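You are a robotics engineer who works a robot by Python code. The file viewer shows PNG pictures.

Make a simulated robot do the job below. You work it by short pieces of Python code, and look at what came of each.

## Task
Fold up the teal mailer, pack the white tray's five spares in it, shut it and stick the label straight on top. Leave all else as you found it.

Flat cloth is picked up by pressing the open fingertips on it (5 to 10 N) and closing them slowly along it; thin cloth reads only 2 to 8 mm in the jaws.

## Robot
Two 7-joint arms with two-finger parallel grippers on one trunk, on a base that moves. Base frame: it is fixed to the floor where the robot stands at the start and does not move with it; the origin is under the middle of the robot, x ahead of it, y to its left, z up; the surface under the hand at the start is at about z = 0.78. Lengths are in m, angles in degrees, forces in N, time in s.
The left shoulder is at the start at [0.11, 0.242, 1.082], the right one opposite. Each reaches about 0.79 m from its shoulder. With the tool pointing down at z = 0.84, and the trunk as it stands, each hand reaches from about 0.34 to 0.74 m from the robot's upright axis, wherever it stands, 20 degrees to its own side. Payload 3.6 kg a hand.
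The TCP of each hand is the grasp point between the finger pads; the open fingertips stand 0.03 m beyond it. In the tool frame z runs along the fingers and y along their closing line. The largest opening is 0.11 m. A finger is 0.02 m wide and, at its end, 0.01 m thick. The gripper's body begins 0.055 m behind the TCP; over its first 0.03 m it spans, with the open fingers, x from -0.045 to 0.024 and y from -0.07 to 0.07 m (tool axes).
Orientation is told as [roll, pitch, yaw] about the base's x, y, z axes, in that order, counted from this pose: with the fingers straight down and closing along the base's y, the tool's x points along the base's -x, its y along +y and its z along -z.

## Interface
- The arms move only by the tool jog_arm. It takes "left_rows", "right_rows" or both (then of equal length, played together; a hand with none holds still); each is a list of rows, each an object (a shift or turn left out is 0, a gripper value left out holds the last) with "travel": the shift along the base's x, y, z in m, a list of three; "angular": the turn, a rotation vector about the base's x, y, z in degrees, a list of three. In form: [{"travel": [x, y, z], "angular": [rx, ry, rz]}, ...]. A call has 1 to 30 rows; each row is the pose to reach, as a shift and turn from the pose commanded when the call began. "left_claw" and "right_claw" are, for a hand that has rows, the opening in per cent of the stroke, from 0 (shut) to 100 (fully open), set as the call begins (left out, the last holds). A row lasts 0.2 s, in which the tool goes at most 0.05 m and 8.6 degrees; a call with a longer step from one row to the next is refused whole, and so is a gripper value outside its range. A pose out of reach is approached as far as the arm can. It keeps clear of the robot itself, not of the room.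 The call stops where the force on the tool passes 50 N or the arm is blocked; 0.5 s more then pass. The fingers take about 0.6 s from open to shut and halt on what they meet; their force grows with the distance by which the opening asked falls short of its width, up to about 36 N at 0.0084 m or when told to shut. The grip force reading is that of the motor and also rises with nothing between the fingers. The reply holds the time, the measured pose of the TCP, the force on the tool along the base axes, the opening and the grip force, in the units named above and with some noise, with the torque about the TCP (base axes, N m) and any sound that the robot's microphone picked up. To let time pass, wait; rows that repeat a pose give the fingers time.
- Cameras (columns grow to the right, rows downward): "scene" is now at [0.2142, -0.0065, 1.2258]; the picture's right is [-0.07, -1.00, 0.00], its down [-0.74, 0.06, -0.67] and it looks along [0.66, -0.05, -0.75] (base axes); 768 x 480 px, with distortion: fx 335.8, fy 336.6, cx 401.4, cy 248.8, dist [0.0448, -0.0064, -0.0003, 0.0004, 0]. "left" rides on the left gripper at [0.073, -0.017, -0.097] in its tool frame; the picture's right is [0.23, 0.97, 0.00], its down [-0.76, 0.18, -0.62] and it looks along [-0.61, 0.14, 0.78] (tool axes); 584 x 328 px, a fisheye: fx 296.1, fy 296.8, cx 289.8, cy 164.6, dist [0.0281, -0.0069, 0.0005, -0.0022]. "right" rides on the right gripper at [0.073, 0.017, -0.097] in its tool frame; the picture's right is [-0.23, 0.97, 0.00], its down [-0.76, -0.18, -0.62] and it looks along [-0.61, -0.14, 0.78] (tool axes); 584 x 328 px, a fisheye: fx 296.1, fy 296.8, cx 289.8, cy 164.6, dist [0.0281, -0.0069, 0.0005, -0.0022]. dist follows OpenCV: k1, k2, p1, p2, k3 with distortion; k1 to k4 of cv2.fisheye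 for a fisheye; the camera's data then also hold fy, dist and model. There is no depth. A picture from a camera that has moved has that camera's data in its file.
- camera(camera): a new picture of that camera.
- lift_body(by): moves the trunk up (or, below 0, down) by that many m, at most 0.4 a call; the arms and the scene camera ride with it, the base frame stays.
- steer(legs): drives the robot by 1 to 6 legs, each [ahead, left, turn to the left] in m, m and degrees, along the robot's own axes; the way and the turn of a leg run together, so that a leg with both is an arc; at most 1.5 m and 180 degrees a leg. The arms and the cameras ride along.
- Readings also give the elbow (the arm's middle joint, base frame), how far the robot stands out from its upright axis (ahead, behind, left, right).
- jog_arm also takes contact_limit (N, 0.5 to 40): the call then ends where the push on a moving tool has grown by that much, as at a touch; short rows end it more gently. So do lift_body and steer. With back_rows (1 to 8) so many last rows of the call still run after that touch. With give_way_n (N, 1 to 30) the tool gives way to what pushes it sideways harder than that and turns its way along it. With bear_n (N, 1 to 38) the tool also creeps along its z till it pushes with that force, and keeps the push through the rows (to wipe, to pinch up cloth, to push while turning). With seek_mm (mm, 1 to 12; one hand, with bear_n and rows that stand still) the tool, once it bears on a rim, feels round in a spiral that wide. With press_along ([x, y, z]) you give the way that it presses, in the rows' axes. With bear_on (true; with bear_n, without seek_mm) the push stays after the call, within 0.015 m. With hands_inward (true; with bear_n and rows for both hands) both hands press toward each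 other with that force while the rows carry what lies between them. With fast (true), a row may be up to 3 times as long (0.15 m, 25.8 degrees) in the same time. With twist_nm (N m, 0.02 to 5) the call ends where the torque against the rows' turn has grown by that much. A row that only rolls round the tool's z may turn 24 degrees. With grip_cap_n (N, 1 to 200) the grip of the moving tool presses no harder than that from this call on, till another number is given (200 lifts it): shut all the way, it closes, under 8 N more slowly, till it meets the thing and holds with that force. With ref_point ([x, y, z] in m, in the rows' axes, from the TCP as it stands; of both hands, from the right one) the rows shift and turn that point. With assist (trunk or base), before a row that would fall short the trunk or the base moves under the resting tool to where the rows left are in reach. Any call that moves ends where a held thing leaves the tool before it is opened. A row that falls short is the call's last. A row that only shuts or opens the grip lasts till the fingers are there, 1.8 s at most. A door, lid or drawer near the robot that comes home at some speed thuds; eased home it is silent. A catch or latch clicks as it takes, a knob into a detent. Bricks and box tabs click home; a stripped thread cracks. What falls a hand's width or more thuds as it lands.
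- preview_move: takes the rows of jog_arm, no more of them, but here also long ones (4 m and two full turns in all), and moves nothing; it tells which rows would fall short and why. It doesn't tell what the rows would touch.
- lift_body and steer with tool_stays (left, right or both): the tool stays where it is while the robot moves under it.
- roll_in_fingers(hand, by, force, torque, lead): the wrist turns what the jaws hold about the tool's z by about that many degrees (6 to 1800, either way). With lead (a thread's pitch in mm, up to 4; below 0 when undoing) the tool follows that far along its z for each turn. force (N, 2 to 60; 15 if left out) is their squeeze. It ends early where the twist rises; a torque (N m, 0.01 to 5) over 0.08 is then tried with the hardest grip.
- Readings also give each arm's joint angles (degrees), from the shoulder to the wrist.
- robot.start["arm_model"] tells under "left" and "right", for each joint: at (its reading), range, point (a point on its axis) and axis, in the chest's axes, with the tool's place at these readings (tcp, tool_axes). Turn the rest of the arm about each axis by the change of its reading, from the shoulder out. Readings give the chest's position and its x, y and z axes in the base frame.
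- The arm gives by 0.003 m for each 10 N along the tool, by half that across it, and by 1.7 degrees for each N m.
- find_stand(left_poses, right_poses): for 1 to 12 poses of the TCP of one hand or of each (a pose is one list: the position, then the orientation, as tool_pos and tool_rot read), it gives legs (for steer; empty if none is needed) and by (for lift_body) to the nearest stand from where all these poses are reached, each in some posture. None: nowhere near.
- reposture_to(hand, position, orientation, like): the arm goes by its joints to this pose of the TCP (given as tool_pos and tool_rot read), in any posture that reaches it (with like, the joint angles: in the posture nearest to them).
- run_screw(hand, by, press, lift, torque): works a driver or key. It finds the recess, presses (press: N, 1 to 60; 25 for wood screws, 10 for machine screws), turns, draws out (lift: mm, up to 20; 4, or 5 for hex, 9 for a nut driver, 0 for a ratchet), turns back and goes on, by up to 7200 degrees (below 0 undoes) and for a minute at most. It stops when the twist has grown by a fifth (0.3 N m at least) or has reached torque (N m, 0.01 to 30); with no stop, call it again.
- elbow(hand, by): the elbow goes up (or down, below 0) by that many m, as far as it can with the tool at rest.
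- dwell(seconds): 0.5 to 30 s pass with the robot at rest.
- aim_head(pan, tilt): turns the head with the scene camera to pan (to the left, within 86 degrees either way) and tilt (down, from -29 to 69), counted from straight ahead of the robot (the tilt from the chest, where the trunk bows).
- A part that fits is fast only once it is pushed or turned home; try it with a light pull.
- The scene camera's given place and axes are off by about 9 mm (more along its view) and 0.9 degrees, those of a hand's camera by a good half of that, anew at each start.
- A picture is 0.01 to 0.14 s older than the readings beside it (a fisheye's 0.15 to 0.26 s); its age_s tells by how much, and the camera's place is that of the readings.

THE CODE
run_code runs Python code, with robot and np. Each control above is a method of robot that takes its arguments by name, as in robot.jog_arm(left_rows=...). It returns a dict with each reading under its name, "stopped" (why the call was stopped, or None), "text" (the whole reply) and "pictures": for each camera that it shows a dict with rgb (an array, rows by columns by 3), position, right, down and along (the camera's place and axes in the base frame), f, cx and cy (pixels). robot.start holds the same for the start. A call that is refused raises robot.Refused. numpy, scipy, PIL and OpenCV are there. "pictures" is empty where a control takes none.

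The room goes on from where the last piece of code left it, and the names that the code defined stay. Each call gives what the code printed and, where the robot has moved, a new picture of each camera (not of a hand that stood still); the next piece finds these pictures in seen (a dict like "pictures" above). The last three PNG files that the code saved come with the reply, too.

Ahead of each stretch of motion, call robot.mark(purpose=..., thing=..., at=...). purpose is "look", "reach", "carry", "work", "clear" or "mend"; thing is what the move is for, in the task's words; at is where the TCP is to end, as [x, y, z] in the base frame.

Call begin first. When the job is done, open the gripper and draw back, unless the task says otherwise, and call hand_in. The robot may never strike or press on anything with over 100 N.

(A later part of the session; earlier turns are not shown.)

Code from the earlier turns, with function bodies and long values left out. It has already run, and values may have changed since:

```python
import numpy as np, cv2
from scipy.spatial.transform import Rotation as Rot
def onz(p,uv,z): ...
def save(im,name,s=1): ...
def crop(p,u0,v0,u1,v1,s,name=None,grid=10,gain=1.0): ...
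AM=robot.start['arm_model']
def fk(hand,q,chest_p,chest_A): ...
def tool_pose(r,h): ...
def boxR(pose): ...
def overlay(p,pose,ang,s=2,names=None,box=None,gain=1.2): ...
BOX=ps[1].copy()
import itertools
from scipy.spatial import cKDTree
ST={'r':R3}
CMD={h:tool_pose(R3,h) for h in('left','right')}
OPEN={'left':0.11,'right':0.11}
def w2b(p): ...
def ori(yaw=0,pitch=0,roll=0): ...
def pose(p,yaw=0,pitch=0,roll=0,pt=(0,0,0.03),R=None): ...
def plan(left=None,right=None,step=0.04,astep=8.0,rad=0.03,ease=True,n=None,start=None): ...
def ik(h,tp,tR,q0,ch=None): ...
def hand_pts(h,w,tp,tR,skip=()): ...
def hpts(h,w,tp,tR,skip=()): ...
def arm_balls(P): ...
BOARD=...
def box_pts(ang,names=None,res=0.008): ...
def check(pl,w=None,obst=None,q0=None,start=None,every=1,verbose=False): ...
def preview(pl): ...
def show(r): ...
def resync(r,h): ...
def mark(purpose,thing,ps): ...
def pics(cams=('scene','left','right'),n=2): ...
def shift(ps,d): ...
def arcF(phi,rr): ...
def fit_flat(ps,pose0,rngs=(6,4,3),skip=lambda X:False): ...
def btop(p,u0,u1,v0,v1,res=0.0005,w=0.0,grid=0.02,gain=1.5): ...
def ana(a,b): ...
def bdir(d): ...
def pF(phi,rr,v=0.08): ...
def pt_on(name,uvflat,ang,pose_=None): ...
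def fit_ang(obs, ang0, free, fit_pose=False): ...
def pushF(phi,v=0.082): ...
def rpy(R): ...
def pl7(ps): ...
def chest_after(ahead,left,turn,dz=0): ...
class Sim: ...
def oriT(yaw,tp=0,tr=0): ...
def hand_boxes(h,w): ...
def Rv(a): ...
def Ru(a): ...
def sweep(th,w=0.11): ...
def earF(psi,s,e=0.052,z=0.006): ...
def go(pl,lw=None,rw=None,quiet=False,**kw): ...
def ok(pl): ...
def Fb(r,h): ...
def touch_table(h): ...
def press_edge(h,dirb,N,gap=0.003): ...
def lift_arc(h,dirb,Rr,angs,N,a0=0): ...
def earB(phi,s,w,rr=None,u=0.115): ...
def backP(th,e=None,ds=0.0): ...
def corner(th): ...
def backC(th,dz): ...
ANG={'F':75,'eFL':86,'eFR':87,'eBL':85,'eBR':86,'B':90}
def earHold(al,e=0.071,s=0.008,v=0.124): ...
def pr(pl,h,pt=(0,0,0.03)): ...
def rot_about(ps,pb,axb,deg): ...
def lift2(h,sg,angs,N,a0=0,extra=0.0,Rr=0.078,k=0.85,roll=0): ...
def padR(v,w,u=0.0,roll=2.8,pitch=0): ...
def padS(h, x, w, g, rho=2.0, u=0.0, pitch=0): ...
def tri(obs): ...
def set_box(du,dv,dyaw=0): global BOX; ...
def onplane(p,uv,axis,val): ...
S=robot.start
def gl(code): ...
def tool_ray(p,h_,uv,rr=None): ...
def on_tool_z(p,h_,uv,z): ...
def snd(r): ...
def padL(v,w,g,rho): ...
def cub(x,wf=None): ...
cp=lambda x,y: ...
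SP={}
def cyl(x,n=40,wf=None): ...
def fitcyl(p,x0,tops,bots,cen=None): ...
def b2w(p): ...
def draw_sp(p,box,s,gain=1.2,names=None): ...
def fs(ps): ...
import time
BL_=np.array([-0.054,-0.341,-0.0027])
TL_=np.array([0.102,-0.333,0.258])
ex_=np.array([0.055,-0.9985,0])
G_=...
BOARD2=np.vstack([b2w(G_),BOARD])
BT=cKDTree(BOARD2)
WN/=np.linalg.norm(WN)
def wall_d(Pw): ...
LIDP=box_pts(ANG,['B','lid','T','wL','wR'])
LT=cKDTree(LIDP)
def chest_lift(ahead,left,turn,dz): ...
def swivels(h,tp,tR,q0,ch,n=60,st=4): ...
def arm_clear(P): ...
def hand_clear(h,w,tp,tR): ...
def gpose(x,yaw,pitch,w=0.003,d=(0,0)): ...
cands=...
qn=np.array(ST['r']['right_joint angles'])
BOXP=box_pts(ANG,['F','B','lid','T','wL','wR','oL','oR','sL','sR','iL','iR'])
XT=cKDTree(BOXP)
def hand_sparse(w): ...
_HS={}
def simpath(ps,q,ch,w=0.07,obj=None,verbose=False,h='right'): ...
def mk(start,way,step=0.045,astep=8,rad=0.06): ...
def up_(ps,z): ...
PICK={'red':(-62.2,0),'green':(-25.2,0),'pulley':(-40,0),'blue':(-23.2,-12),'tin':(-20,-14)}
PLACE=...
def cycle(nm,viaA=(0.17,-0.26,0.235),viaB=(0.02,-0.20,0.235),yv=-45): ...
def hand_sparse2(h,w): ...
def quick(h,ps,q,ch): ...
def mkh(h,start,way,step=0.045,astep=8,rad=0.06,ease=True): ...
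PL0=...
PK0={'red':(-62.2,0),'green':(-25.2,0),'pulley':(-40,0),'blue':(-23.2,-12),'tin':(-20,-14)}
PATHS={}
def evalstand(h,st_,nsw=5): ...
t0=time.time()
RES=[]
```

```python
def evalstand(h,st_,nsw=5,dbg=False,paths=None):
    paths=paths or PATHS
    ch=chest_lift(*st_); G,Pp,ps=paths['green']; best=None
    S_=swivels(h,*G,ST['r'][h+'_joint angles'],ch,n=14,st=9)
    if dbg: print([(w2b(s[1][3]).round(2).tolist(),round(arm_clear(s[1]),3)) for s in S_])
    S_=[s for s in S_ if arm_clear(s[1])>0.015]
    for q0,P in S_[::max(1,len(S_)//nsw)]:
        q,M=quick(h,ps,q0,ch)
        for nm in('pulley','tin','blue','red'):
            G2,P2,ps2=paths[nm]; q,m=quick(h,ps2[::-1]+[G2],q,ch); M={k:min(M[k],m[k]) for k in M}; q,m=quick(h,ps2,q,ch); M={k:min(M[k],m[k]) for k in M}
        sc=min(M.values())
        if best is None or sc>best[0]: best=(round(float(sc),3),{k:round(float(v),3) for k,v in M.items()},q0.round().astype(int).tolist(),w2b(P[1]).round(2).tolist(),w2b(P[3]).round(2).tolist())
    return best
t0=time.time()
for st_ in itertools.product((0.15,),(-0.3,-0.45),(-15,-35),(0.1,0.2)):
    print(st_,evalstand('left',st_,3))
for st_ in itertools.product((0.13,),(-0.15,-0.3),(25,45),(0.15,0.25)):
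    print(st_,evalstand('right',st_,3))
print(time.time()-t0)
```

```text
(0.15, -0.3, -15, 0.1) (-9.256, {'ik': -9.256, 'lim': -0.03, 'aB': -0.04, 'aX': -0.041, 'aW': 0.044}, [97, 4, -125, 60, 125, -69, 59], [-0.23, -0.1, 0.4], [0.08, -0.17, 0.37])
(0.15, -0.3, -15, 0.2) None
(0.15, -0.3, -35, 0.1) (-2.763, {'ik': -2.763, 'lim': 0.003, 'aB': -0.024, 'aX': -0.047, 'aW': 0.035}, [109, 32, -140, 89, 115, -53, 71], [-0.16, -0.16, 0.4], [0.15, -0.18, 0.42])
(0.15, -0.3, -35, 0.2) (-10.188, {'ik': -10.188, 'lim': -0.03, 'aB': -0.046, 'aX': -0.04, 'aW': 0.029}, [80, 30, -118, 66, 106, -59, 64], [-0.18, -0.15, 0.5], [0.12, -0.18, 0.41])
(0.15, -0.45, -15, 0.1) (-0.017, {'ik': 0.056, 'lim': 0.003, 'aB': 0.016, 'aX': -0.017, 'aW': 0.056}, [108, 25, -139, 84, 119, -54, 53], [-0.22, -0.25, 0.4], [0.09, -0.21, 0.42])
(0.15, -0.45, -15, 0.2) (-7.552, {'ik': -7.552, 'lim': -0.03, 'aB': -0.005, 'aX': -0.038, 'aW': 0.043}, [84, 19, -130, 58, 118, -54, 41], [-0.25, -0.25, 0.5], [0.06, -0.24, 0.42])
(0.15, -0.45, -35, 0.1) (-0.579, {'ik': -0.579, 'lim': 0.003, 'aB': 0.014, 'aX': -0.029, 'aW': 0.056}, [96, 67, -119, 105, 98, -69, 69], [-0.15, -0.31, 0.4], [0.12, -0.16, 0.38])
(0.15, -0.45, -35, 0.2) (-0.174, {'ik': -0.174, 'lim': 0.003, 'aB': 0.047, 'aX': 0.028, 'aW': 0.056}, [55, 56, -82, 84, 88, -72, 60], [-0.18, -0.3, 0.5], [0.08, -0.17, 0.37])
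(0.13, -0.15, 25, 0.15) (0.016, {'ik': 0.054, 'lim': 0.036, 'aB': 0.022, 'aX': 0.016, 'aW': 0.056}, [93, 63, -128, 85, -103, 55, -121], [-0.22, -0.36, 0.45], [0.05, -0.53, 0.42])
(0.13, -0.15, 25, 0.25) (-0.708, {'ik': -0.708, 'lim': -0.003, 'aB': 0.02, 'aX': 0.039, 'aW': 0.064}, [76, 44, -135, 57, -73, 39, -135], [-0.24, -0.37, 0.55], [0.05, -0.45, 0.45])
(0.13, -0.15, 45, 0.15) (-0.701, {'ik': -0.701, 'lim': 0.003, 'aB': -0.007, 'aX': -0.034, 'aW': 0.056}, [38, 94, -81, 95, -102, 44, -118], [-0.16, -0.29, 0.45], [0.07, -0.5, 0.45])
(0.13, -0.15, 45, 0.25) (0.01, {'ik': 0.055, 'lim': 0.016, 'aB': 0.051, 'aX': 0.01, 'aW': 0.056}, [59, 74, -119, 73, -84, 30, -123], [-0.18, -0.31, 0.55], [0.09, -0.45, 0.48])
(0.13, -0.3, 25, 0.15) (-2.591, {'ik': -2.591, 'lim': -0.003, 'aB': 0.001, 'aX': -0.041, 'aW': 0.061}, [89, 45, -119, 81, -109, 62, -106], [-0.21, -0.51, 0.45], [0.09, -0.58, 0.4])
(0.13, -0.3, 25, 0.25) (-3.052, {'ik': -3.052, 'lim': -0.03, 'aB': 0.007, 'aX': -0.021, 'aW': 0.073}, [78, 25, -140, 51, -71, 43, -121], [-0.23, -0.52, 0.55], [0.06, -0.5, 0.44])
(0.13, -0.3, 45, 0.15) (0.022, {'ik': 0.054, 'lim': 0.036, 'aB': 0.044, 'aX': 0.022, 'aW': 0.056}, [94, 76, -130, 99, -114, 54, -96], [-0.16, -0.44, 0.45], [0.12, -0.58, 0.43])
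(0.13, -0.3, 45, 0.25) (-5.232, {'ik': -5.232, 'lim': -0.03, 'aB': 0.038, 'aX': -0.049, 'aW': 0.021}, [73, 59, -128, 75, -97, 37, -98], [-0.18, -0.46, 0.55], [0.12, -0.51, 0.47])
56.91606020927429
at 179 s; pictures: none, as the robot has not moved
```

```python
def ev(st_,qseed,j1,paths=None):
    paths=paths or PATHS; ch=chest_lift(*st_); G,Pp,ps=paths['green']
    q0=np.array(qseed,float); q0,er,P=ik('right',*G,q0,ch)
    for it in range(6):
        p_,R_,P,A_=fk('right',q0,*ch); J=np.vstack([np.cross(A_,p_-P).T,A_.T]); nv=np.linalg.svd(J)[2][-1]
        d=np.clip((j1-q0[2])/(nv[2] if abs(nv[2])>0.05 else 1),-15,15); q0,er,P=ik('right',*G,q0+nv*d,ch)
    q,M=quick('right',[G]+ps,q0,ch)
    for nm in('pulley','tin','blue','red'):
        G2,P2,ps2=paths[nm]; q,m=quick('right',ps2[::-1]+[G2],q,ch); M={k:min(M[k],m[k]) for k in M}; q,m=quick('right',ps2[-4:] if False else ps2,q,ch); M={k:min(M[k],m[k]) for k in M}
    return min(M.values()),M,q0
def edge_dist(st_):
    x,y,hd=ST['r']['robot x, y, heading']; P_=w2b(np.array([x,y,0.78])+Rot.from_euler('z',hd,degrees=True).apply([st_[0],st_[1],0])); return (-0.233-0.115*P_[1]-P_[0])*0.993
rng=np.random.default_rng(0); xb=np.array([0.13,-0.28,42,0.16,-130]); qs=[94,76,-130,99,-114,54,-96]; sb,Mb,qb=ev(xb[:4],qs,xb[4]); print(sb,Mb,edge_dist(xb))
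t0=time.time(); n_=0
while time.time()-t0<55:
    x=xb+rng.normal(size=5)*[0.015,0.035,5,0.02,5]*rng.choice([0.4,1]); n_+=1
    if edge_dist(x)<0.15: continue
    s_,M,q0=ev(x[:4],qb,x[4])
    if s_>sb: xb,sb,Mb,qb=x,s_,M,q0; print(n_,xb.round(3),round(sb,3),{k:round(float(v),3) for k,v in M.items()},qb.round())
print(n_,edge_dist(xb))
```

```text
0.02673591706653331 {'ik': np.float64(0.054091941759469006), 'lim': np.float64(0.032341122329714554), 'aB': np.float64(0.03829121272229708), 'aX': np.float64(0.02673591706653331), 'aW': np.float64(0.05559444595741591)} 0.17916772890063548
6 [ 1.23000e-01 -2.72000e-01  3.69520e+01  1.56000e-01 -1.30796e+02] 0.035 {'ik': 0.054, 'lim': 0.035, 'aB': 0.035, 'aX': 0.039, 'aW': 0.056} [  94.   65. -131.   91. -108.   53. -102.]
33 [ 1.22000e-01 -2.93000e-01  3.90100e+01  1.40000e-01 -1.31276e+02] 0.036 {'ik': 0.054, 'lim': 0.036, 'aB': 0.036, 'aX': 0.037, 'aW': 0.056} [  98.   68. -131.   95. -110.   55. -100.]
122 0.18803738135899103
at 179 s; pictures: none, as the robot has not moved
```

```python
resync(ST['r'],'left'); resync(ST['r'],'right')
aL=tool_pose(ST['r'],'left'); aR=tool_pose(ST['r'],'right')
print([w2b(CMD[k][0]+CMD[k][1]@[0,0,.03]).round(4) for k in CMD])
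uL=shift(aL,(0,0,0.003)); uR=shift(aR,(0,0,0.009))
wayL=[shift(aL,(-0.022,0,0.10)),pose((-0.125,0.215,0.105),0,0)]
wayR=[shift(aR,(-0.022,0,0.106)),pose((-0.135,-0.215,0.125),-45,0)]
p1=plan(left=wayL,right=wayR,start={'left':uL,'right':uR},rad=0.02)
pl={'left':[uL]+p1['left'],'right':[uR]+p1['right']}; print(ok(pl)); pr(pl,'left'); pr(pl,'right')
q=check(pl,w={'left':0.04,'right':0.04},obst=BOXP,verbose=True)
```

```text
[array([ 0.0126,  0.1241, -0.0022]), array([ 0.0005, -0.1207, -0.0021])]
True
[ 10.6 124.8  10.7] [ -0.2  -0.3 -23.3]
[  7.7 124.8  23.5] [ -0.2  -0.3 -23.3]
[  1.8 124.8  49.2] [ -0.2  -0.3 -23.3]
[ -4.  124.8  74.9] [ -0.2  -0.3 -23.3]
[-11.9 126.6  99.6] [ -0.2  -0.3 -22.8]
[-32.4 141.6 106.8] [ -0.2  -0.2 -19. ]
[-54.4 159.1 106.1] [ -0.1  -0.2 -14.5]
[-76.4 176.5 105.6] [-0.1 -0.1 -9.9]
[-98.5 194.  105.2] [-0.1 -0.1 -5.4]
[-116.2  208.   105. ] [-0.  -0.  -1.8]
[-125.  215.  105.] [-0.  0.  0.]
[   0.2 -120.9   13.7] [ -0.3   0.2 -19.6]
[  -4.  -120.9   32.2] [ -0.3   0.2 -19.6]
[ -12.4 -120.9   69.4] [ -0.3   0.2 -19.6]
[ -23.7 -123.8  105.1] [ -1.6  -0.  -19.1]
[ -42.7 -139.   113.1] [ -8.6  -1.  -16.1]
[ -60.4 -154.   115.2] [-15.6  -1.6 -13. ]
[ -78.2 -168.9  117.4] [-22.6  -1.8  -9.8]
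[ -96.  -183.5  119.7] [-29.6  -1.7  -6.7]
[-113.7 -197.9  122. ] [-36.6  -1.1  -3.6]
[-127.9 -209.3  124. ] [-42.2  -0.4  -1.2]
[-135. -215.  125.] [-45.   0.   0.]
0 {'l_ik': -0.0, 'l_obst': 0.003, 'l_fing': 0.016, 'l_low': 0.081, 'r_ik': -0.0, 'board': 0.121, 'r_obst': 0.008, 'r_fing': 0.015, 'r_low': 0.088, 'hands': 0.129}
1 {'l_ik': -0.0, 'l_obst': 0.013, 'l_fing': 0.015, 'l_low': 0.094, 'r_ik': -0.0, 'board': 0.129, 'r_obst': 0.026, 'r_fing': 0.015, 'r_low': 0.106, 'hands': 0.128}
2 {'l_ik': -0.0, 'l_obst': 0.039, 'l_fing': 0.016, 'l_low': 0.12, 'r_ik': -0.0, 'board': 0.147, 'r_obst': 0.063, 'r_fing': 0.015, 'r_low': 0.143, 'hands': 0.129}
3 {'l_ik': -0.0, 'l_obst': 0.064, 'l_fing': 0.016, 'l_low': 0.146, 'r_ik': -0.0, 'board': 0.165, 'r_obst': 0.099, 'r_fing': 0.029, 'r_low': 0.179, 'hands': 0.131}
4 {'l_ik': -0.0, 'l_obst': 0.089, 'l_fing': 0.022, 'l_low': 0.171, 'r_ik': -0.0, 'board': 0.168, 'r_obst': 0.11, 'r_fing': 0.032, 'r_low': 0.189, 'hands': 0.143}
5 {'l_ik': -0.0, 'l_obst': 0.1, 'l_fing': 0.025, 'l_low': 0.182, 'r_ik': -0.0, 'board': 0.165, 'r_obst': 0.116, 'r_fing': 0.035, 'r_low': 0.193, 'hands': 0.17}
6 {'l_ik': -0.0, 'l_obst': 0.105, 'l_fing': 0.026, 'l_low': 0.185, 'r_ik': -0.0, 'board': 0.161, 'r_obst': 0.121, 'r_fing': 0.04, 'r_low': 0.197, 'hands': 0.201}
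7 {'l_ik': -0.0, 'l_obst': 0.111, 'l_fing': 0.033, 'l_low': 0.188, 'r_ik': -0.0, 'board': 0.161, 'r_obst': 0.126, 'r_fing': 0.05, 'r_low': 0.202, 'hands': 0.221}
8 {'l_ik': -0.0, 'l_obst': 0.114, 'l_fing': 0.048, 'l_low': 0.19, 'r_ik': -0.0, 'board': 0.165, 'r_obst': 0.131, 'r_fing': 0.064, 'r_low': 0.207, 'hands': 0.245}
9 {'l_ik': -0.0, 'l_obst': 0.116, 'l_fing': 0.063, 'l_low': 0.192, 'r_ik': -0.0, 'board': 0.171, 'r_obst': 0.135, 'r_fing': 0.078, 'r_low': 0.211, 'hands': 0.265}
10 {'l_ik': -0.0, 'l_obst': 0.117, 'l_fing': 0.072, 'l_low': 0.193, 'r_ik': -0.0, 'board': 0.171, 'r_obst': 0.138, 'r_fing': 0.086, 'r_low': 0.213, 'hands': 0.276}
11 rows {'l_ik': (-0.0, 10), 'l_obst': (0.003, 0), 'l_fing': (0.015, 1), 'l_low': (0.081, 0), 'r_ik': (-0.0, 10), 'board': (0.121, 0), 'r_obst': (0.008, 0), 'r_fing': (0.015, 2), 'r_low': (0.088, 0), 'hands': (0.128, 1)} {'left': [107, 59, -88, 132, 131, -112, 109], 'right': [108, 55, -84, 136, -121, 116, -91]}
at 179 s; pictures: scene
```

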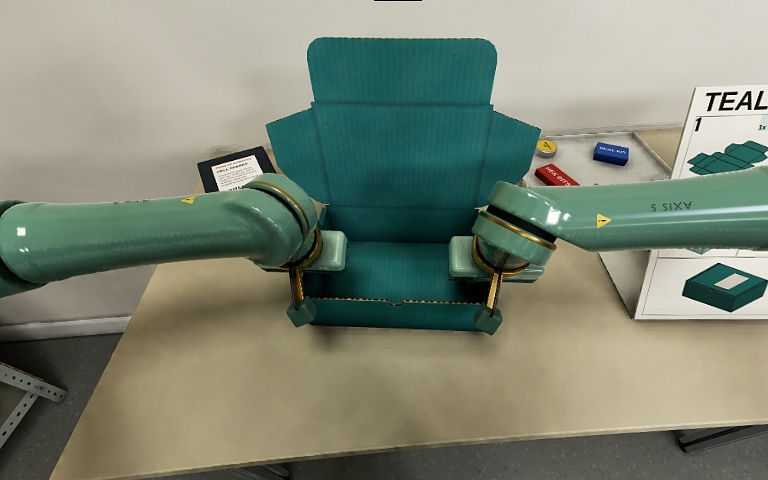

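```python
import inspect, time
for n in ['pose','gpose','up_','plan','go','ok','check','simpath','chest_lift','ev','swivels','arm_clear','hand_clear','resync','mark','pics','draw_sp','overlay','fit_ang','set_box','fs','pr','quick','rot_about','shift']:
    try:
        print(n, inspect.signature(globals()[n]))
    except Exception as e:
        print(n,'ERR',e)
print(type(pl), pl.keys() if isinstance(pl,dict) else len(pl))
print(ok(pl))
print(CMD, OPEN)
print(ANG)
```

```text
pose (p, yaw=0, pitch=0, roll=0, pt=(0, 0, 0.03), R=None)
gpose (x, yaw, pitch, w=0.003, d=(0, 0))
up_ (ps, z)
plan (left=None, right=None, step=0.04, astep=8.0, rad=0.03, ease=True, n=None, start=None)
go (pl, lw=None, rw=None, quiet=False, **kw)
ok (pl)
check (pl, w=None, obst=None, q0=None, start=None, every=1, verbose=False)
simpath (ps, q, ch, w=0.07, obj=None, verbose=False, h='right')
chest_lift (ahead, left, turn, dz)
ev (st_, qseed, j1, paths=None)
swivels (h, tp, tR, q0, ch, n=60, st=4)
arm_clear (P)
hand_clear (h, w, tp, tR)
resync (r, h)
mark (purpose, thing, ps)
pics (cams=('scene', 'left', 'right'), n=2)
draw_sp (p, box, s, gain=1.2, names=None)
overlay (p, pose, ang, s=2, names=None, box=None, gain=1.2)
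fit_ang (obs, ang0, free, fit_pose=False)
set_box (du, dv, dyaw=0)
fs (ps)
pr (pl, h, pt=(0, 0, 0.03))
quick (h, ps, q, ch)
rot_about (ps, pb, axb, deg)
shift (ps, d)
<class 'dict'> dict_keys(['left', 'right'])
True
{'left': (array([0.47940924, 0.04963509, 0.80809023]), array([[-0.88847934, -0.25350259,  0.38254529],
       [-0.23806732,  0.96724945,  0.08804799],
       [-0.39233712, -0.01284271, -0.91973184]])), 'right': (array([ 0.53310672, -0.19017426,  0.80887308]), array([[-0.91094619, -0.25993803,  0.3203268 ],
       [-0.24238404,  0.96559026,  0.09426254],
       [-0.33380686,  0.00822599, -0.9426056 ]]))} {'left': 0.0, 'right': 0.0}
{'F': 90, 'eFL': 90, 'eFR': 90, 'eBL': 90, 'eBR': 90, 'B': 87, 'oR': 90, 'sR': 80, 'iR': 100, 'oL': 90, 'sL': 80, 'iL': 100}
at 179 s; pictures: scene
```

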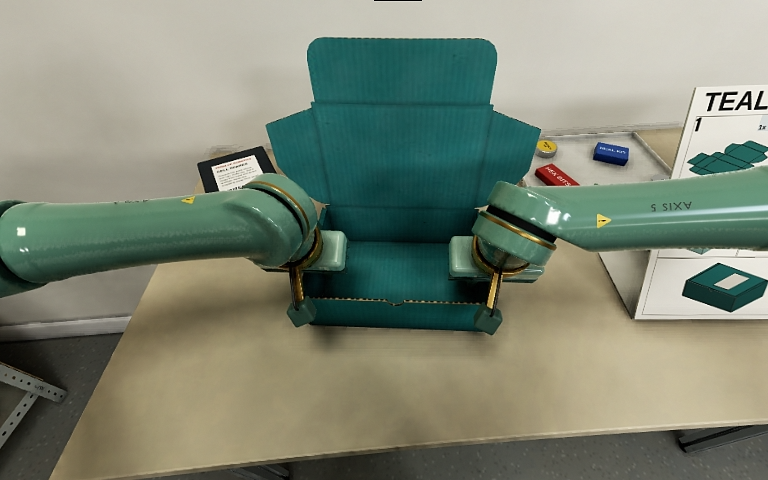

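```python
pr(pl,'left'); pr(pl,'right')
```

```text
[ 10.6 124.8  10.7] [ -0.2  -0.3 -23.3]
[  7.7 124.8  23.5] [ -0.2  -0.3 -23.3]
[  1.8 124.8  49.2] [ -0.2  -0.3 -23.3]
[ -4.  124.8  74.9] [ -0.2  -0.3 -23.3]
[-11.9 126.6  99.6] [ -0.2  -0.3 -22.8]
[-32.4 141.6 106.8] [ -0.2  -0.2 -19. ]
[-54.4 159.1 106.1] [ -0.1  -0.2 -14.5]
[-76.4 176.5 105.6] [-0.1 -0.1 -9.9]
[-98.5 194.  105.2] [-0.1 -0.1 -5.4]
[-116.2  208.   105. ] [-0.  -0.  -1.8]
[-125.  215.  105.] [-0.  0.  0.]
[   0.2 -120.9   13.7] [ -0.3   0.2 -19.6]
[  -4.  -120.9   32.2] [ -0.3   0.2 -19.6]
[ -12.4 -120.9   69.4] [ -0.3   0.2 -19.6]
[ -23.7 -123.8  105.1] [ -1.6  -0.  -19.1]
[ -42.7 -139.   113.1] [ -8.6  -1.  -16.1]
[ -60.4 -154.   115.2] [-15.6  -1.6 -13. ]
[ -78.2 -168.9  117.4] [-22.6  -1.8  -9.8]
[ -96.  -183.5  119.7] [-29.6  -1.7  -6.7]
[-113.7 -197.9  122. ] [-36.6  -1.1  -3.6]
[-127.9 -209.3  124. ] [-42.2  -0.4  -1.2]
[-135. -215.  125.] [-45.   0.   0.]
at 179 s; pictures: none, as the robot has not moved
```

```python
mark('clear','teal mailer side walls',pl['right'][-1])
r=go(pl,lw=0.04,rw=0.04,grip_cap_n=200)
print(r['stopped']); snd(r)
print(r['text'])
```

```text
left tip [-125.2  216.3   97.4] yaw,roll,pitch [ 0.2  0.4 -1.4] F [ 0.  -0.2 -0.1] M [-0.04  0.04  0.  ] w 0.0403 0.0 q [108, 60, -89, 135, 128, -112, 110]
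right tip [-135.5 -217.6  118. ] yaw,roll,pitch [-45.   -0.9  -0.6] F [-0.1 -0.3 -0.7] M [ 0.02 -0.01 -0.01] w 0.0402 0.1 q [108, 55, -85, 138, -122, 116, -89]
None | time_s: 182.4 ; left joints allow a turn about the tool's z of: [310.0, -70.0] ; right joints allow a turn about the tool's z of: [290.0, -90.0] ; stops so far: 1, the hardest at 57 N
None
SOUND: []
time_s: 182.4
left_tool_pos: [0.3333, 0.1052, 0.9101]
left_tool_rot: [0.4, -1.4, 15.2]
left_force: [0.1, -0.2, -0.1]
left_moment: [-0.05, 0.03, 0.0]
left_grip_width: 0.0403
left_grasp_force: 0.0
left_joint angles: [107.6, 59.9, -88.9, 134.8, 128.5, -111.6, 109.9]
left_elbow: [0.1527, 0.3324, 1.0923]
right_tool_pos: [0.4361, -0.3158, 0.9307]
right_tool_rot: [-0.2, -1.1, -30.0]
right_force: [0.0, -0.3, -0.7]
right_moment: [0.02, -0.01, -0.01]
right_grip_width: 0.0402
right_grasp_force: 0.1
right_joint angles: [108.4, 55.3, -84.9, 138.0, -122.0, 116.4, -89.2]
right_elbow: [0.4519, -0.5994, 1.0967]
left joints allow a turn about the tool's z of: [310.0, -70.0]
right joints allow a turn about the tool's z of: [290.0, -90.0]
trunk travel left (down, up): [-0.202, 0.561]
robot x, y, heading: [0.0186, -0.2287, 16.6]
stands out: [0.45, 0.29, 0.559, 0.546]
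chest position: [0.1039, -0.2021, 1.0855]
chest axes: [[0.9272, 0.2771, -0.252], [-0.2864, 0.9581, 0.0], [0.2414, 0.0721, 0.9677]]
head pan, tilt: [0.1, 50.0]
stops so far: 1, the hardest at 57 N
at 182 s; pictures: scene, right, left
```

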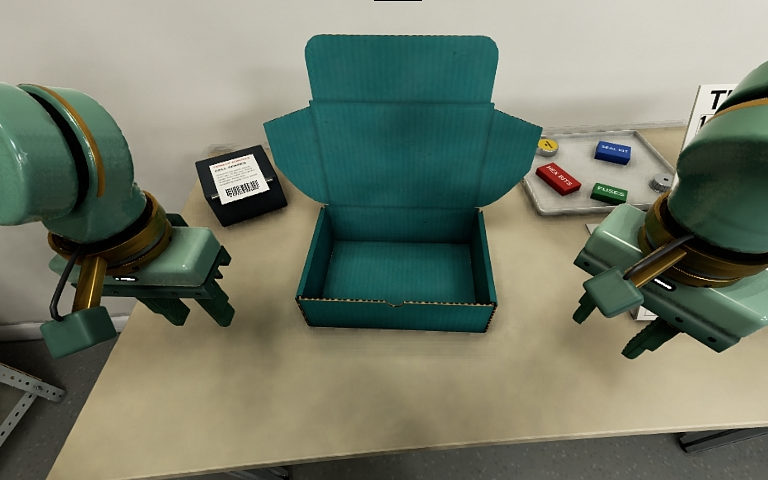

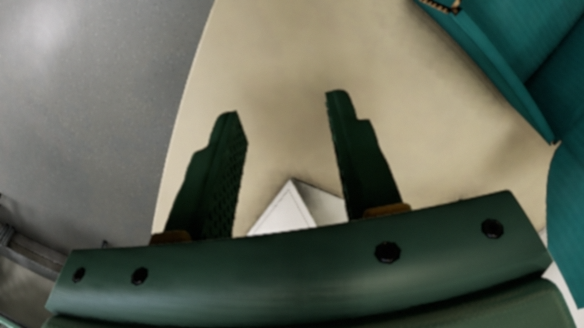

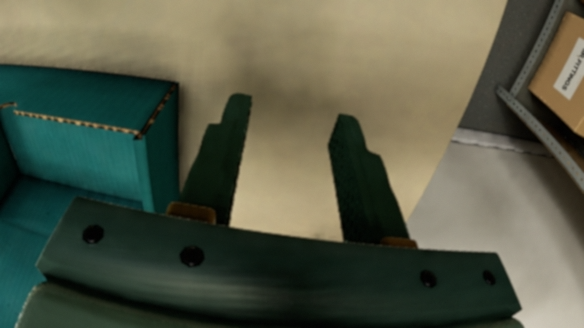

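```python
resync(r,'left'); resync(r,'right')
P20=pics()
save(overlay(P20['scene'],BOX,ANG,3,box=(250,20,560,345),gain=1.5),'a.png') if False else None
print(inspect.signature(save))
im=overlay(P20['scene'],BOX,ANG,3,box=(250,20,560,345),gain=1.5)
try:
    save(im,'a.png')
except Exception as e:
    print(e)
im2=crop(P20['scene'],280,190,510,340,5,grid=0,gain=2.0)
save(im2,'b.png')
save(draw_sp(P20['scene'],(510,120,700,225),6),'c.png')
```

```text
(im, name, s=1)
at 182 s; pictures: a.png, b.png, c.png
```

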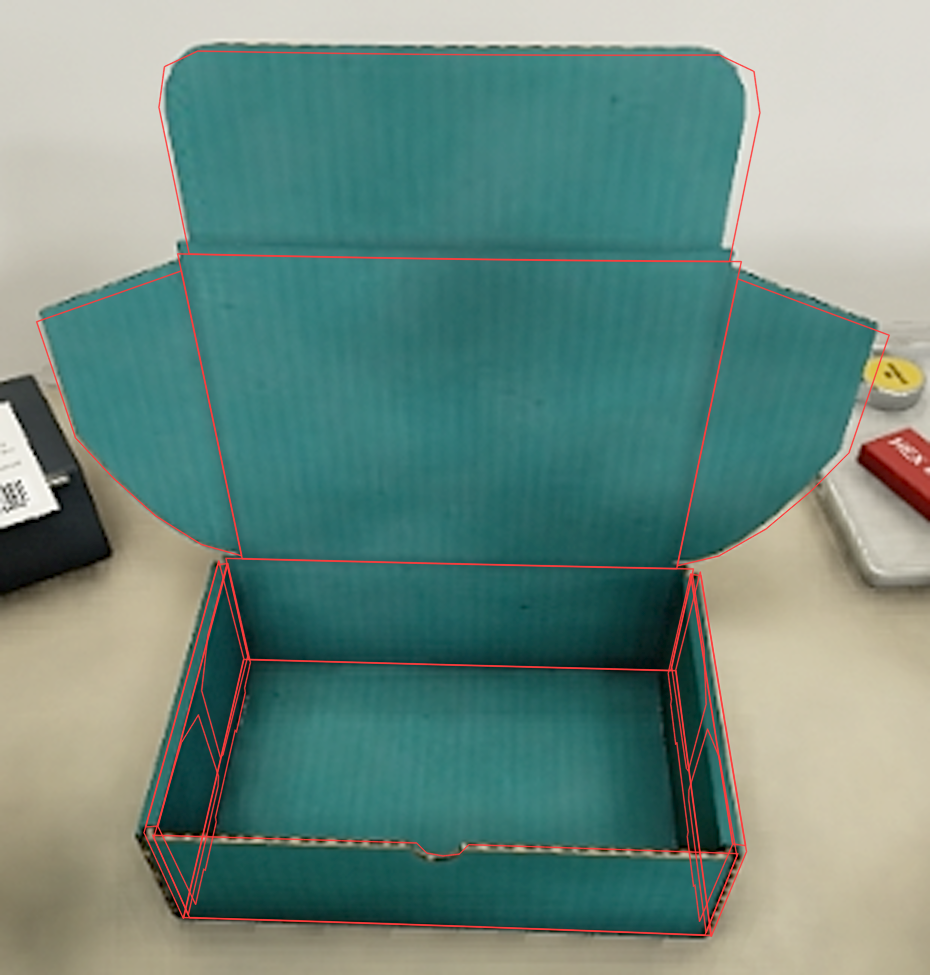

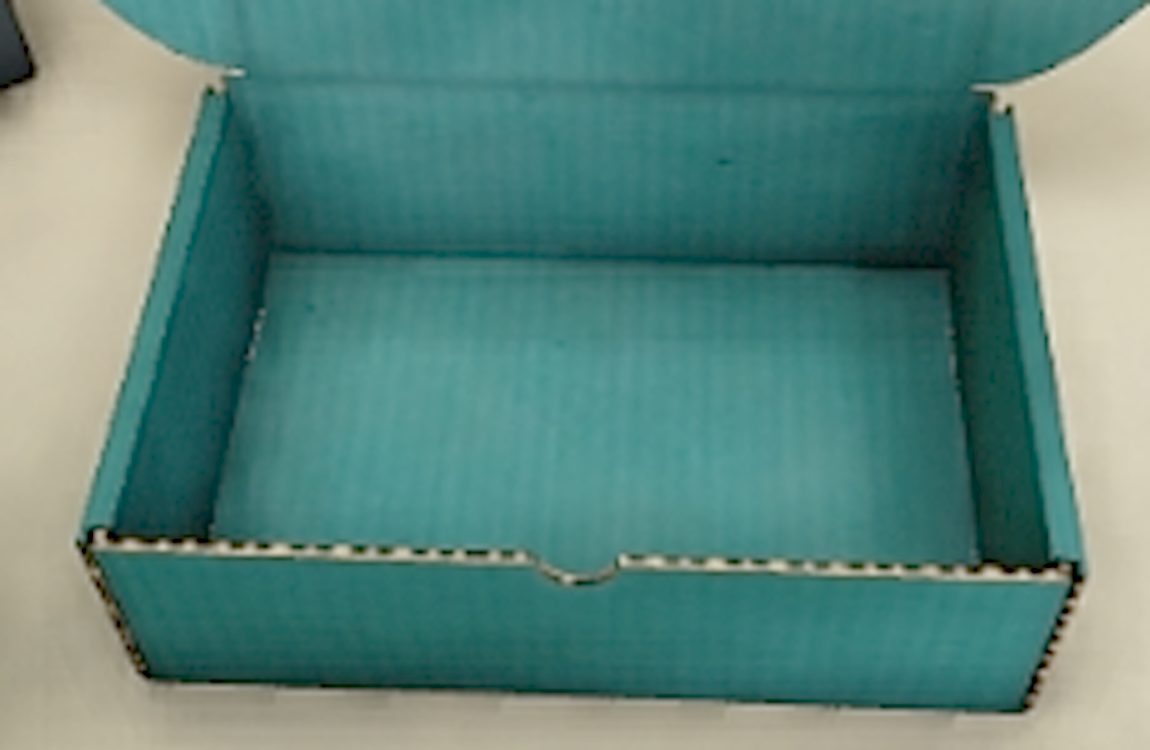

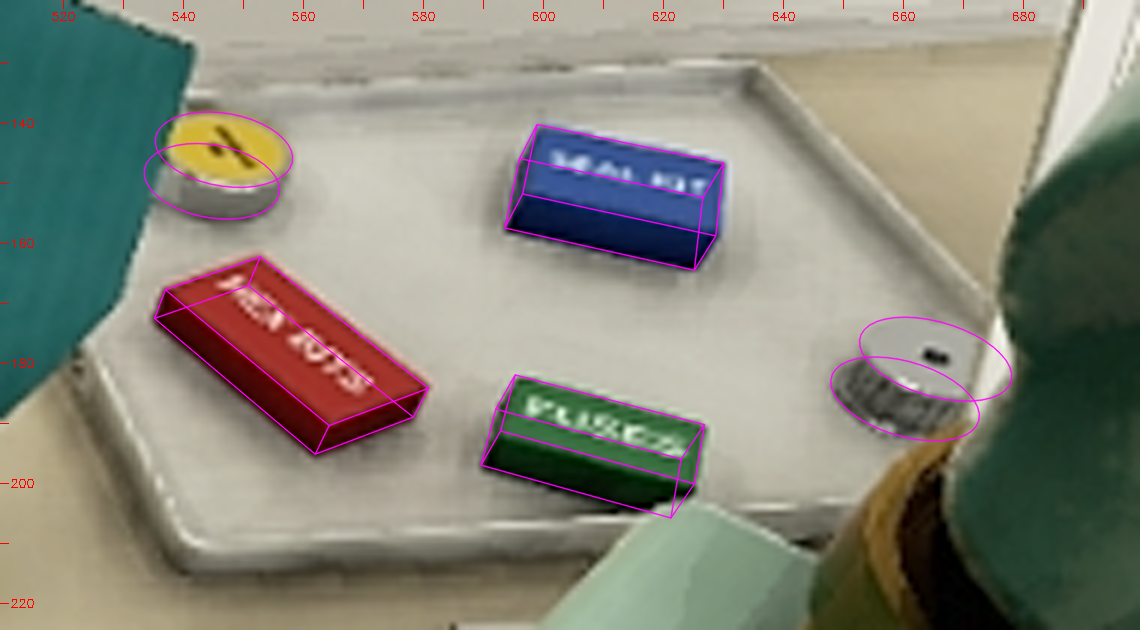

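```python
tgt=(CMD['right'][0]+[0,0,0.15],CMD['right'][1])
mark('reach','spares in the white tray',tgt)
r=robot.lift_body(by=0.15); ST['r']=r
print(r['stopped']); print(r['text'])
resync(r,'left'); resync(r,'right')
```

```text
None
time_s: 184.8
left_tool_pos: [0.3348, 0.1056, 1.0591]
left_tool_rot: [0.5, -1.4, 14.7]
left_force: [0.0, -0.1, 0.7]
left_moment: [-0.01, 0.01, -0.03]
left_grip_width: 0.0403
left_grasp_force: 0.0
left_joint angles: [105.3, 55.2, -98.1, 123.2, 125.6, -104.6, 98.7]
left_elbow: [0.1234, 0.3092, 1.2615]
right_tool_pos: [0.4364, -0.316, 1.0807]
right_tool_rot: [-0.3, -0.7, -30.1]
right_force: [-0.4, 1.2, -0.2]
right_moment: [0.0, 0.04, 0.0]
right_grip_width: 0.0402
right_grasp_force: 0.2
right_joint angles: [103.7, 52.4, -91.5, 126.6, -120.4, 111.5, -95.5]
right_elbow: [0.4089, -0.6004, 1.2603]
trunk travel left (down, up): [-0.352, 0.411]
robot x, y, heading: [0.0186, -0.2287, 16.6]
stands out: [0.45, 0.29, 0.546, 0.534]
chest position: [0.0546, -0.218, 1.2372]
chest axes: [[0.9527, 0.2847, -0.1065], [-0.2864, 0.9581, -0.0001], [0.102, 0.0305, 0.9943]]
head pan, tilt: [0.1, 50.0]
stops so far: 1, the hardest at 57 N
at 185 s; pictures: scene, right, left
```

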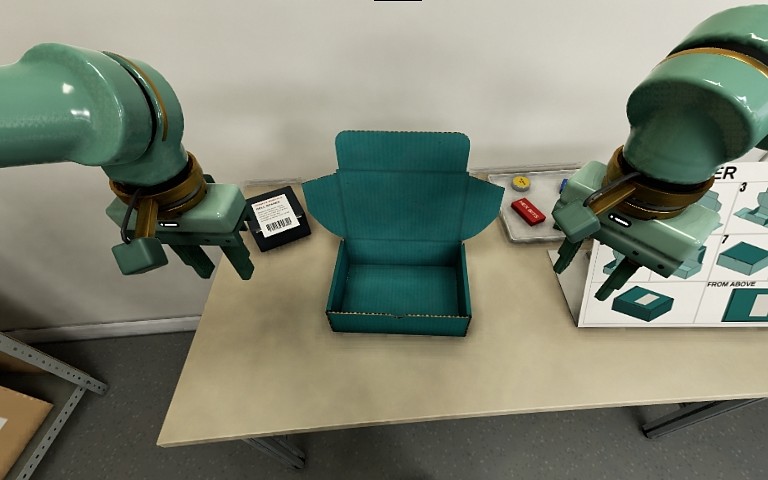

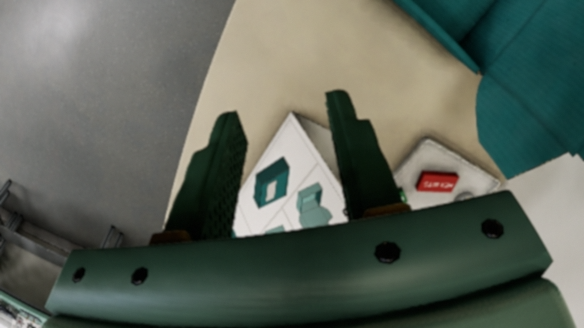

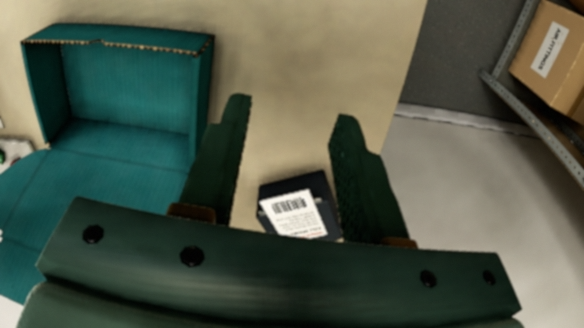

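```python
P21=pics()
print({k:(type(v),len(v)) for k,v in PATHS.items()})
for nm,(G,Pp,ps) in PATHS.items():
    print(nm,len(ps)); pr({'right':[G,Pp]},'right')
t0=time.time()
for st_ in [(0.122,-0.28,38,0),(0.135,-0.27,38,0),(0.135,-0.28,34,0),(0.145,-0.28,38,0),(0.145,-0.26,30,0)]:
    try:
        m,M,q0=ev(st_,[96,66,-131,93,-109,54,-101],-131)
        print(st_,round(m,3),{k:round(float(v),3) for k,v in M.items()},np.round(q0),round(edge_dist(*st_[:2]),3) if True else '',time.time()-t0)
    except Exception as e:
        print(st_,e)
```

```text
{'red': (<class 'tuple'>, 3), 'green': (<class 'tuple'>, 3), 'pulley': (<class 'tuple'>, 3), 'blue': (<class 'tuple'>, 3), 'tin': (<class 'tuple'>, 3)}
red 10
[ 254.4 -305.6    3. ] [-62.2   0.    0. ]
[ 0. 65.  3.] [-90.   0.   0.]
green 9
[ 208.3 -387.6    3. ] [-25.2   0.    0. ]
[-40.  -5.   3.] [0. 0. 0.]
pulley 10
[ 241.6 -499.3    3. ] [-40.   0.   0.]
[-40. -60.   3.] [-45.   0.   0.]
blue 10
[ 343.  -440.1    5.1] [-22.7  -4.7 -11.1]
[18.  -0.   5.1] [ -0.   0. -12.]
tin 9
[ 361.5 -306.7    5.4] [-19.5  -4.7 -13.2]
[ 18.  -60.    5.4] [-19.5  -4.7 -13.2]
(0.122, -0.28, 38, 0) edge_dist() takes 1 positional argument but 2 were given
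(0.135, -0.27, 38, 0) edge_dist() takes 1 positional argument but 2 were given
(0.135, -0.28, 34, 0) edge_dist() takes 1 positional argument but 2 were given
(0.145, -0.28, 38, 0) edge_dist() takes 1 positional argument but 2 were given
(0.145, -0.26, 30, 0) edge_dist() takes 1 positional argument but 2 were given
at 185 s; pictures: none, as the robot has not moved
```

```python
t0=time.time()
for st_ in [(0.122,-0.28,38,0),(0.135,-0.27,38,0),(0.135,-0.28,34,0),(0.145,-0.28,38,0),(0.145,-0.26,30,0),(0.145,-0.26,38,0),(0.135,-0.25,30,0),(0.14,-0.28,42,0)]:
    m,M,q0=ev(st_,[96,66,-131,93,-109,54,-101],-131)
    print(st_,round(m,3),{k:round(float(v),3) for k,v in M.items()},np.round(q0),round(edge_dist(st_),3),round(time.time()-t0,1))
print(S['text'][:3000] if 'text' in S else S.keys())
```

```text
(0.122, -0.28, 38, 0) 0.027 {'ik': 0.055, 'lim': 0.027, 'aB': 0.034, 'aX': 0.039, 'aW': 0.056} [  93.   65. -131.   91. -107.   54. -102.] 0.187 0.5
(0.135, -0.27, 38, 0) 0.03 {'ik': 0.054, 'lim': 0.03, 'aB': 0.036, 'aX': 0.033, 'aW': 0.056} [  93.   68. -131.   94. -110.   54. -100.] 0.173 1.0
(0.135, -0.28, 34, 0) -0.254 {'ik': -0.254, 'lim': 0.003, 'aB': 0.032, 'aX': 0.029, 'aW': 0.056} [  93.   59. -131.   91. -107.   54. -100.] 0.174 1.6
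(0.145, -0.28, 38, 0) 0.029 {'ik': 0.054, 'lim': 0.029, 'aB': 0.039, 'aX': 0.033, 'aW': 0.056} [  93.   67. -131.   96. -112.   54.  -96.] 0.164 2.1
(0.145, -0.26, 30, 0) -0.21 {'ik': -0.21, 'lim': 0.003, 'aB': 0.026, 'aX': 0.03, 'aW': 0.056} [  93.   56. -131.   90. -107.   54. -102.] 0.162 2.6
(0.145, -0.26, 38, 0) 0.025 {'ik': 0.054, 'lim': 0.031, 'aB': 0.037, 'aX': 0.025, 'aW': 0.056} [  92.   70. -131.   97. -113.   54.  -99.] 0.162 3.1
(0.135, -0.25, 30, 0) 0.01 {'ik': 0.054, 'lim': 0.01, 'aB': 0.031, 'aX': 0.039, 'aW': 0.056} [  93.   57. -131.   88. -105.   54. -105.] 0.172 3.6
(0.14, -0.28, 42, 0) 0.024 {'ik': 0.054, 'lim': 0.029, 'aB': 0.039, 'aX': 0.024, 'aW': 0.056} [  92.   73. -131.   98. -114.   54.  -96.] 0.169 4.1
time_s: 0.0
left_tool_pos: [0.504, 0.1557, 0.9152]
left_tool_rot: [0.1, 0.0, 0.1]
left_force: [-0.6, 0.3, 0.3]
left_moment: [0.03, 0.01, 0.0]
left_grip_width: 0.1099
left_grasp_force: 0.1
left_joint angles: [101.8, 38.2, -82.1, 107.1, 130.0, -119.0, 109.1]
left_elbow: [0.3722, 0.4115, 1.0729]
right_tool_pos: [0.4444, -0.21, 0.9521]
right_tool_rot: [0.1, 0.0, 0.0]
right_force: [-0.2, -1.0, -0.1]
right_moment: [0.01, 0.0, 0.0]
right_grip_width: 0.11
right_grasp_force: 0.2
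right_joint angles: [110.5, 52.2, -84.9, 122.4, -121.8, 118.7, -149.3]
right_elbow: [0.3215, -0.4738, 1.1048]
trunk travel left (down, up): [-0.2, 0.563]
robot x, y, heading: [-0.001, 0.0026, -0.0]
stands out: [0.559, 0.27, 0.477, 0.535]
chest position: [0.0925, 0.0004, 1.0873]
chest axes: [[0.9677, 0.0, -0.2519], [0.0, 1.0, 0.0], [0.2519, 0.0, 0.9677]]
head pan, tilt: [-4.2, 48.2]
at 185 s; pictures: none, as the robot has not moved
```

```python
p=P21['scene']
for uv in [(645,432),(650,437),(740,395),(300,465),(245,442)]:
    X=onz(p,uv,0.02); print(uv,w2b(X).round(3))
x,y,hd=ST['r']['robot x, y, heading']
st_=(0.13,-0.275,38,0)
O=np.array([x,y,0.78])+Rot.from_euler('z',hd,degrees=True).apply([st_[0],st_[1],0]); print('new axis',w2b(O).round(3))
save(crop(p,560,340,768,480,4,grid=20,gain=2.0),'a.png')
m,M,q0=ev(st_,[96,66,-131,93,-109,54,-101],-131); print(m,M,q0.round())
# hands & elbows along the drive
def drive_pts(st_,P,n=8):
    out=[]
    th=np.radians(st_[2]); d=np.array([st_[0],st_[1],0.]); leg=Rot.from_euler('z',-th/2).apply(d)/np.sinc(th/2/np.pi)
    Rh=Rot.from_euler('z',hd,degrees=True); O0=np.array([x,y,0]); Pl=Rh.inv().apply(P-O0)
    for s in np.linspace(0,1,n+1):
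        dd=Rot.from_euler('z',th*s/2).apply(leg*s)*np.sinc(th*s/2/np.pi)
        out.append(O0+Rh.apply(dd+Rot.from_euler('z',th*s).apply(Pl)))
    return leg,out
ch0=(np.array(ST['r']['chest position']),ST['r']['chest axes'])
for h in('left','right'):
    q=np.array(ST['r'][h+'_joint angles']); tp,tR,Pj,A=fk(h,q,*ch0); C,Rb=arm_balls(Pj); H=hpts(h,0.04,*CMD[h])
    leg,Cs=drive_pts(st_,C); _,Hs=drive_pts(st_,H)
    print(h,leg.round(4),[(round(float(min((BT.query(c)[0]-Rb).min(),BT.query(hh)[0].min())),3),round(float(min((XT.query(c)[0]-Rb).min(),XT.query(hh)[0].min())),3)) for c,hh in zip(Cs,Hs)])
    print(w2b(drive_pts(st_,CMD[h][0][None])[1][-1]).round(3))
```

```text
(645, 432) [[-0.053 -0.86  -0.763]]
(650, 437) [[-0.068 -0.871 -0.763]]
(740, 395) [[ 0.093 -1.257 -0.763]]
(300, 465) [[-0.207  0.342 -0.763]]
(245, 442) [[-0.145  0.552 -0.763]]
new axis [-0.379 -0.296 -0.003]
0.0355696571490293 {'ik': np.float64(0.05413078279982059), 'lim': np.float64(0.03564770505338575), 'aB': np.float64(0.0355696571490293), 'aX': np.float64(0.03772335313166928), 'aW': np.float64(0.05560806542303728)} [  93.   66. -131.   93. -109.   54. -100.]
left [ 0.034 -0.308  0.   ] [(0.532, 0.182), (0.531, 0.182), (0.53, 0.184), (0.528, 0.185), (0.525, 0.188), (0.522, 0.19), (0.518, 0.193), (0.511, 0.197), (0.502, 0.201)]
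[[-0.218  0.135  0.276]]
right [ 0.034 -0.308  0.   ] [(0.224, 0.202), (0.207, 0.186), (0.191, 0.17), (0.172, 0.154), (0.152, 0.136), (0.134, 0.118), (0.118, 0.101), (0.107, 0.085), (0.101, 0.071)]
[[ 0.04  -0.213  0.298]]
at 185 s; pictures: a.png
```

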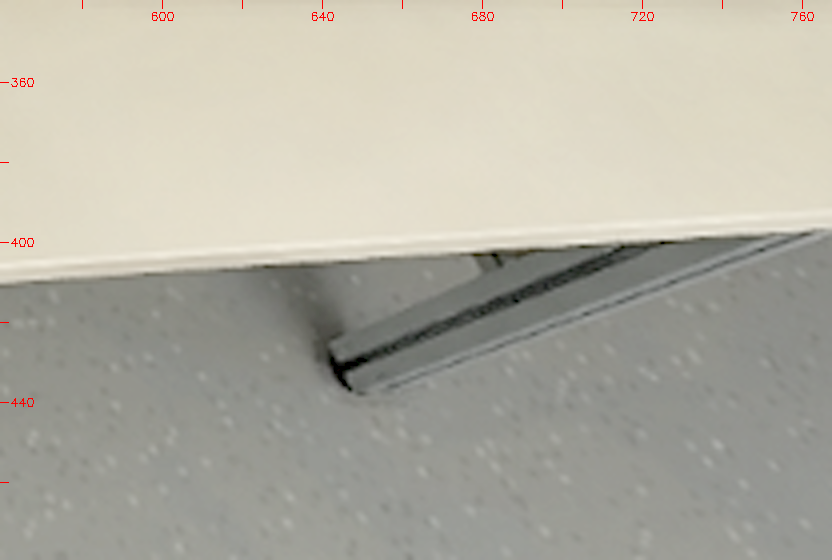

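```python
end=drive_pts(st_,CMD['right'][0][None])[1][-1][0]
robot.mark(purpose='reach',thing='spares in the white tray',at=[round(float(v),3) for v in end])
r=robot.steer(legs=[[0.034,-0.308,38]]); ST['r']=r
print(r['stopped']); print(r['text'])
resync(r,'left'); resync(r,'right')
```

```text
None
time_s: 187.4
left_tool_pos: [0.2682, 0.0025, 1.0604]
left_tool_rot: [0.3, -1.5, 52.8]
left_force: [-0.5, 0.3, 0.4]
left_moment: [0.02, 0.03, 0.0]
left_grip_width: 0.0403
left_grasp_force: 0.0
left_joint angles: [105.4, 55.2, -98.0, 123.2, 125.6, -104.7, 98.8]
left_elbow: [-0.0243, 0.0321, 1.2671]
right_tool_pos: [0.6062, -0.2668, 1.0805]
right_tool_rot: [-0.2, -0.7, 8.0]
right_force: [0.7, -0.3, -0.5]
right_moment: [0.0, 0.0, 0.0]
right_grip_width: 0.0402
right_grasp_force: 0.1
right_joint angles: [103.7, 52.4, -91.5, 126.6, -120.4, 111.5, -95.5]
right_elbow: [0.7632, -0.5099, 1.2652]
trunk travel left (down, up): [-0.351, 0.412]
robot x, y, heading: [0.2218, -0.4597, 54.8]
stands out: [0.449, 0.278, 0.546, 0.534]
chest position: [0.243, -0.4253, 1.2374]
chest axes: [[0.5761, 0.8105, -0.1061], [-0.8151, 0.5794, 0.0004], [0.0618, 0.0863, 0.9944]]
head pan, tilt: [0.1, 50.0]
stops so far: 1, the hardest at 57 N
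at 187 s; pictures: scene, right, left
```

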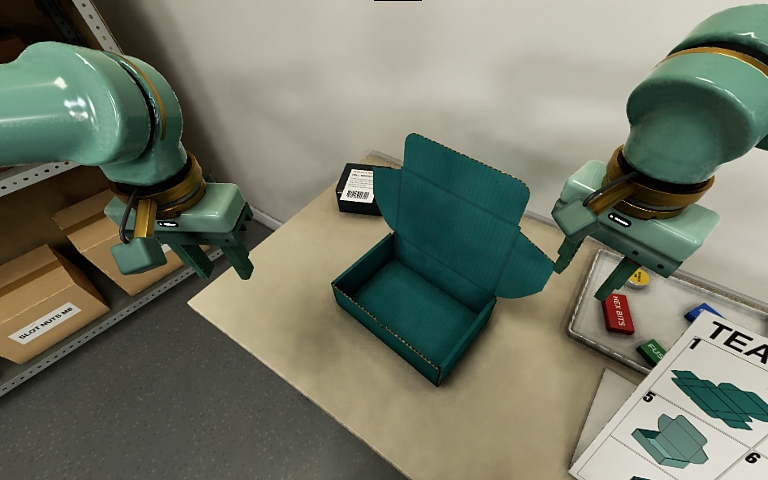

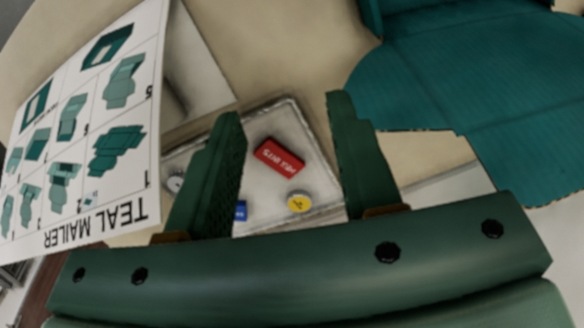

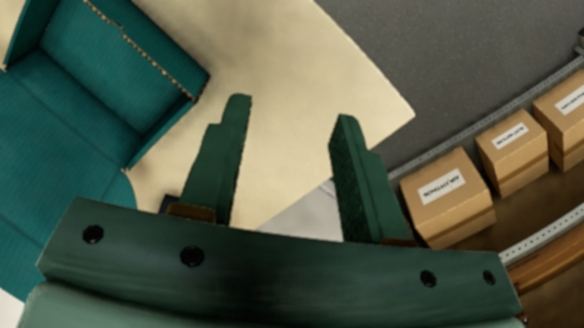

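```python
P22=pics()
save(overlay(P22['scene'],BOX,ANG,4,box=(320,120,570,400),gain=1.5),'a.png')
save(draw_sp(P22['scene'],(570,240,740,380),7),'b.png')
save(draw_sp(P22['right'],(150,90,350,240),6),'c.png')
```

```text
at 187 s; pictures: a.png, b.png, c.png
```

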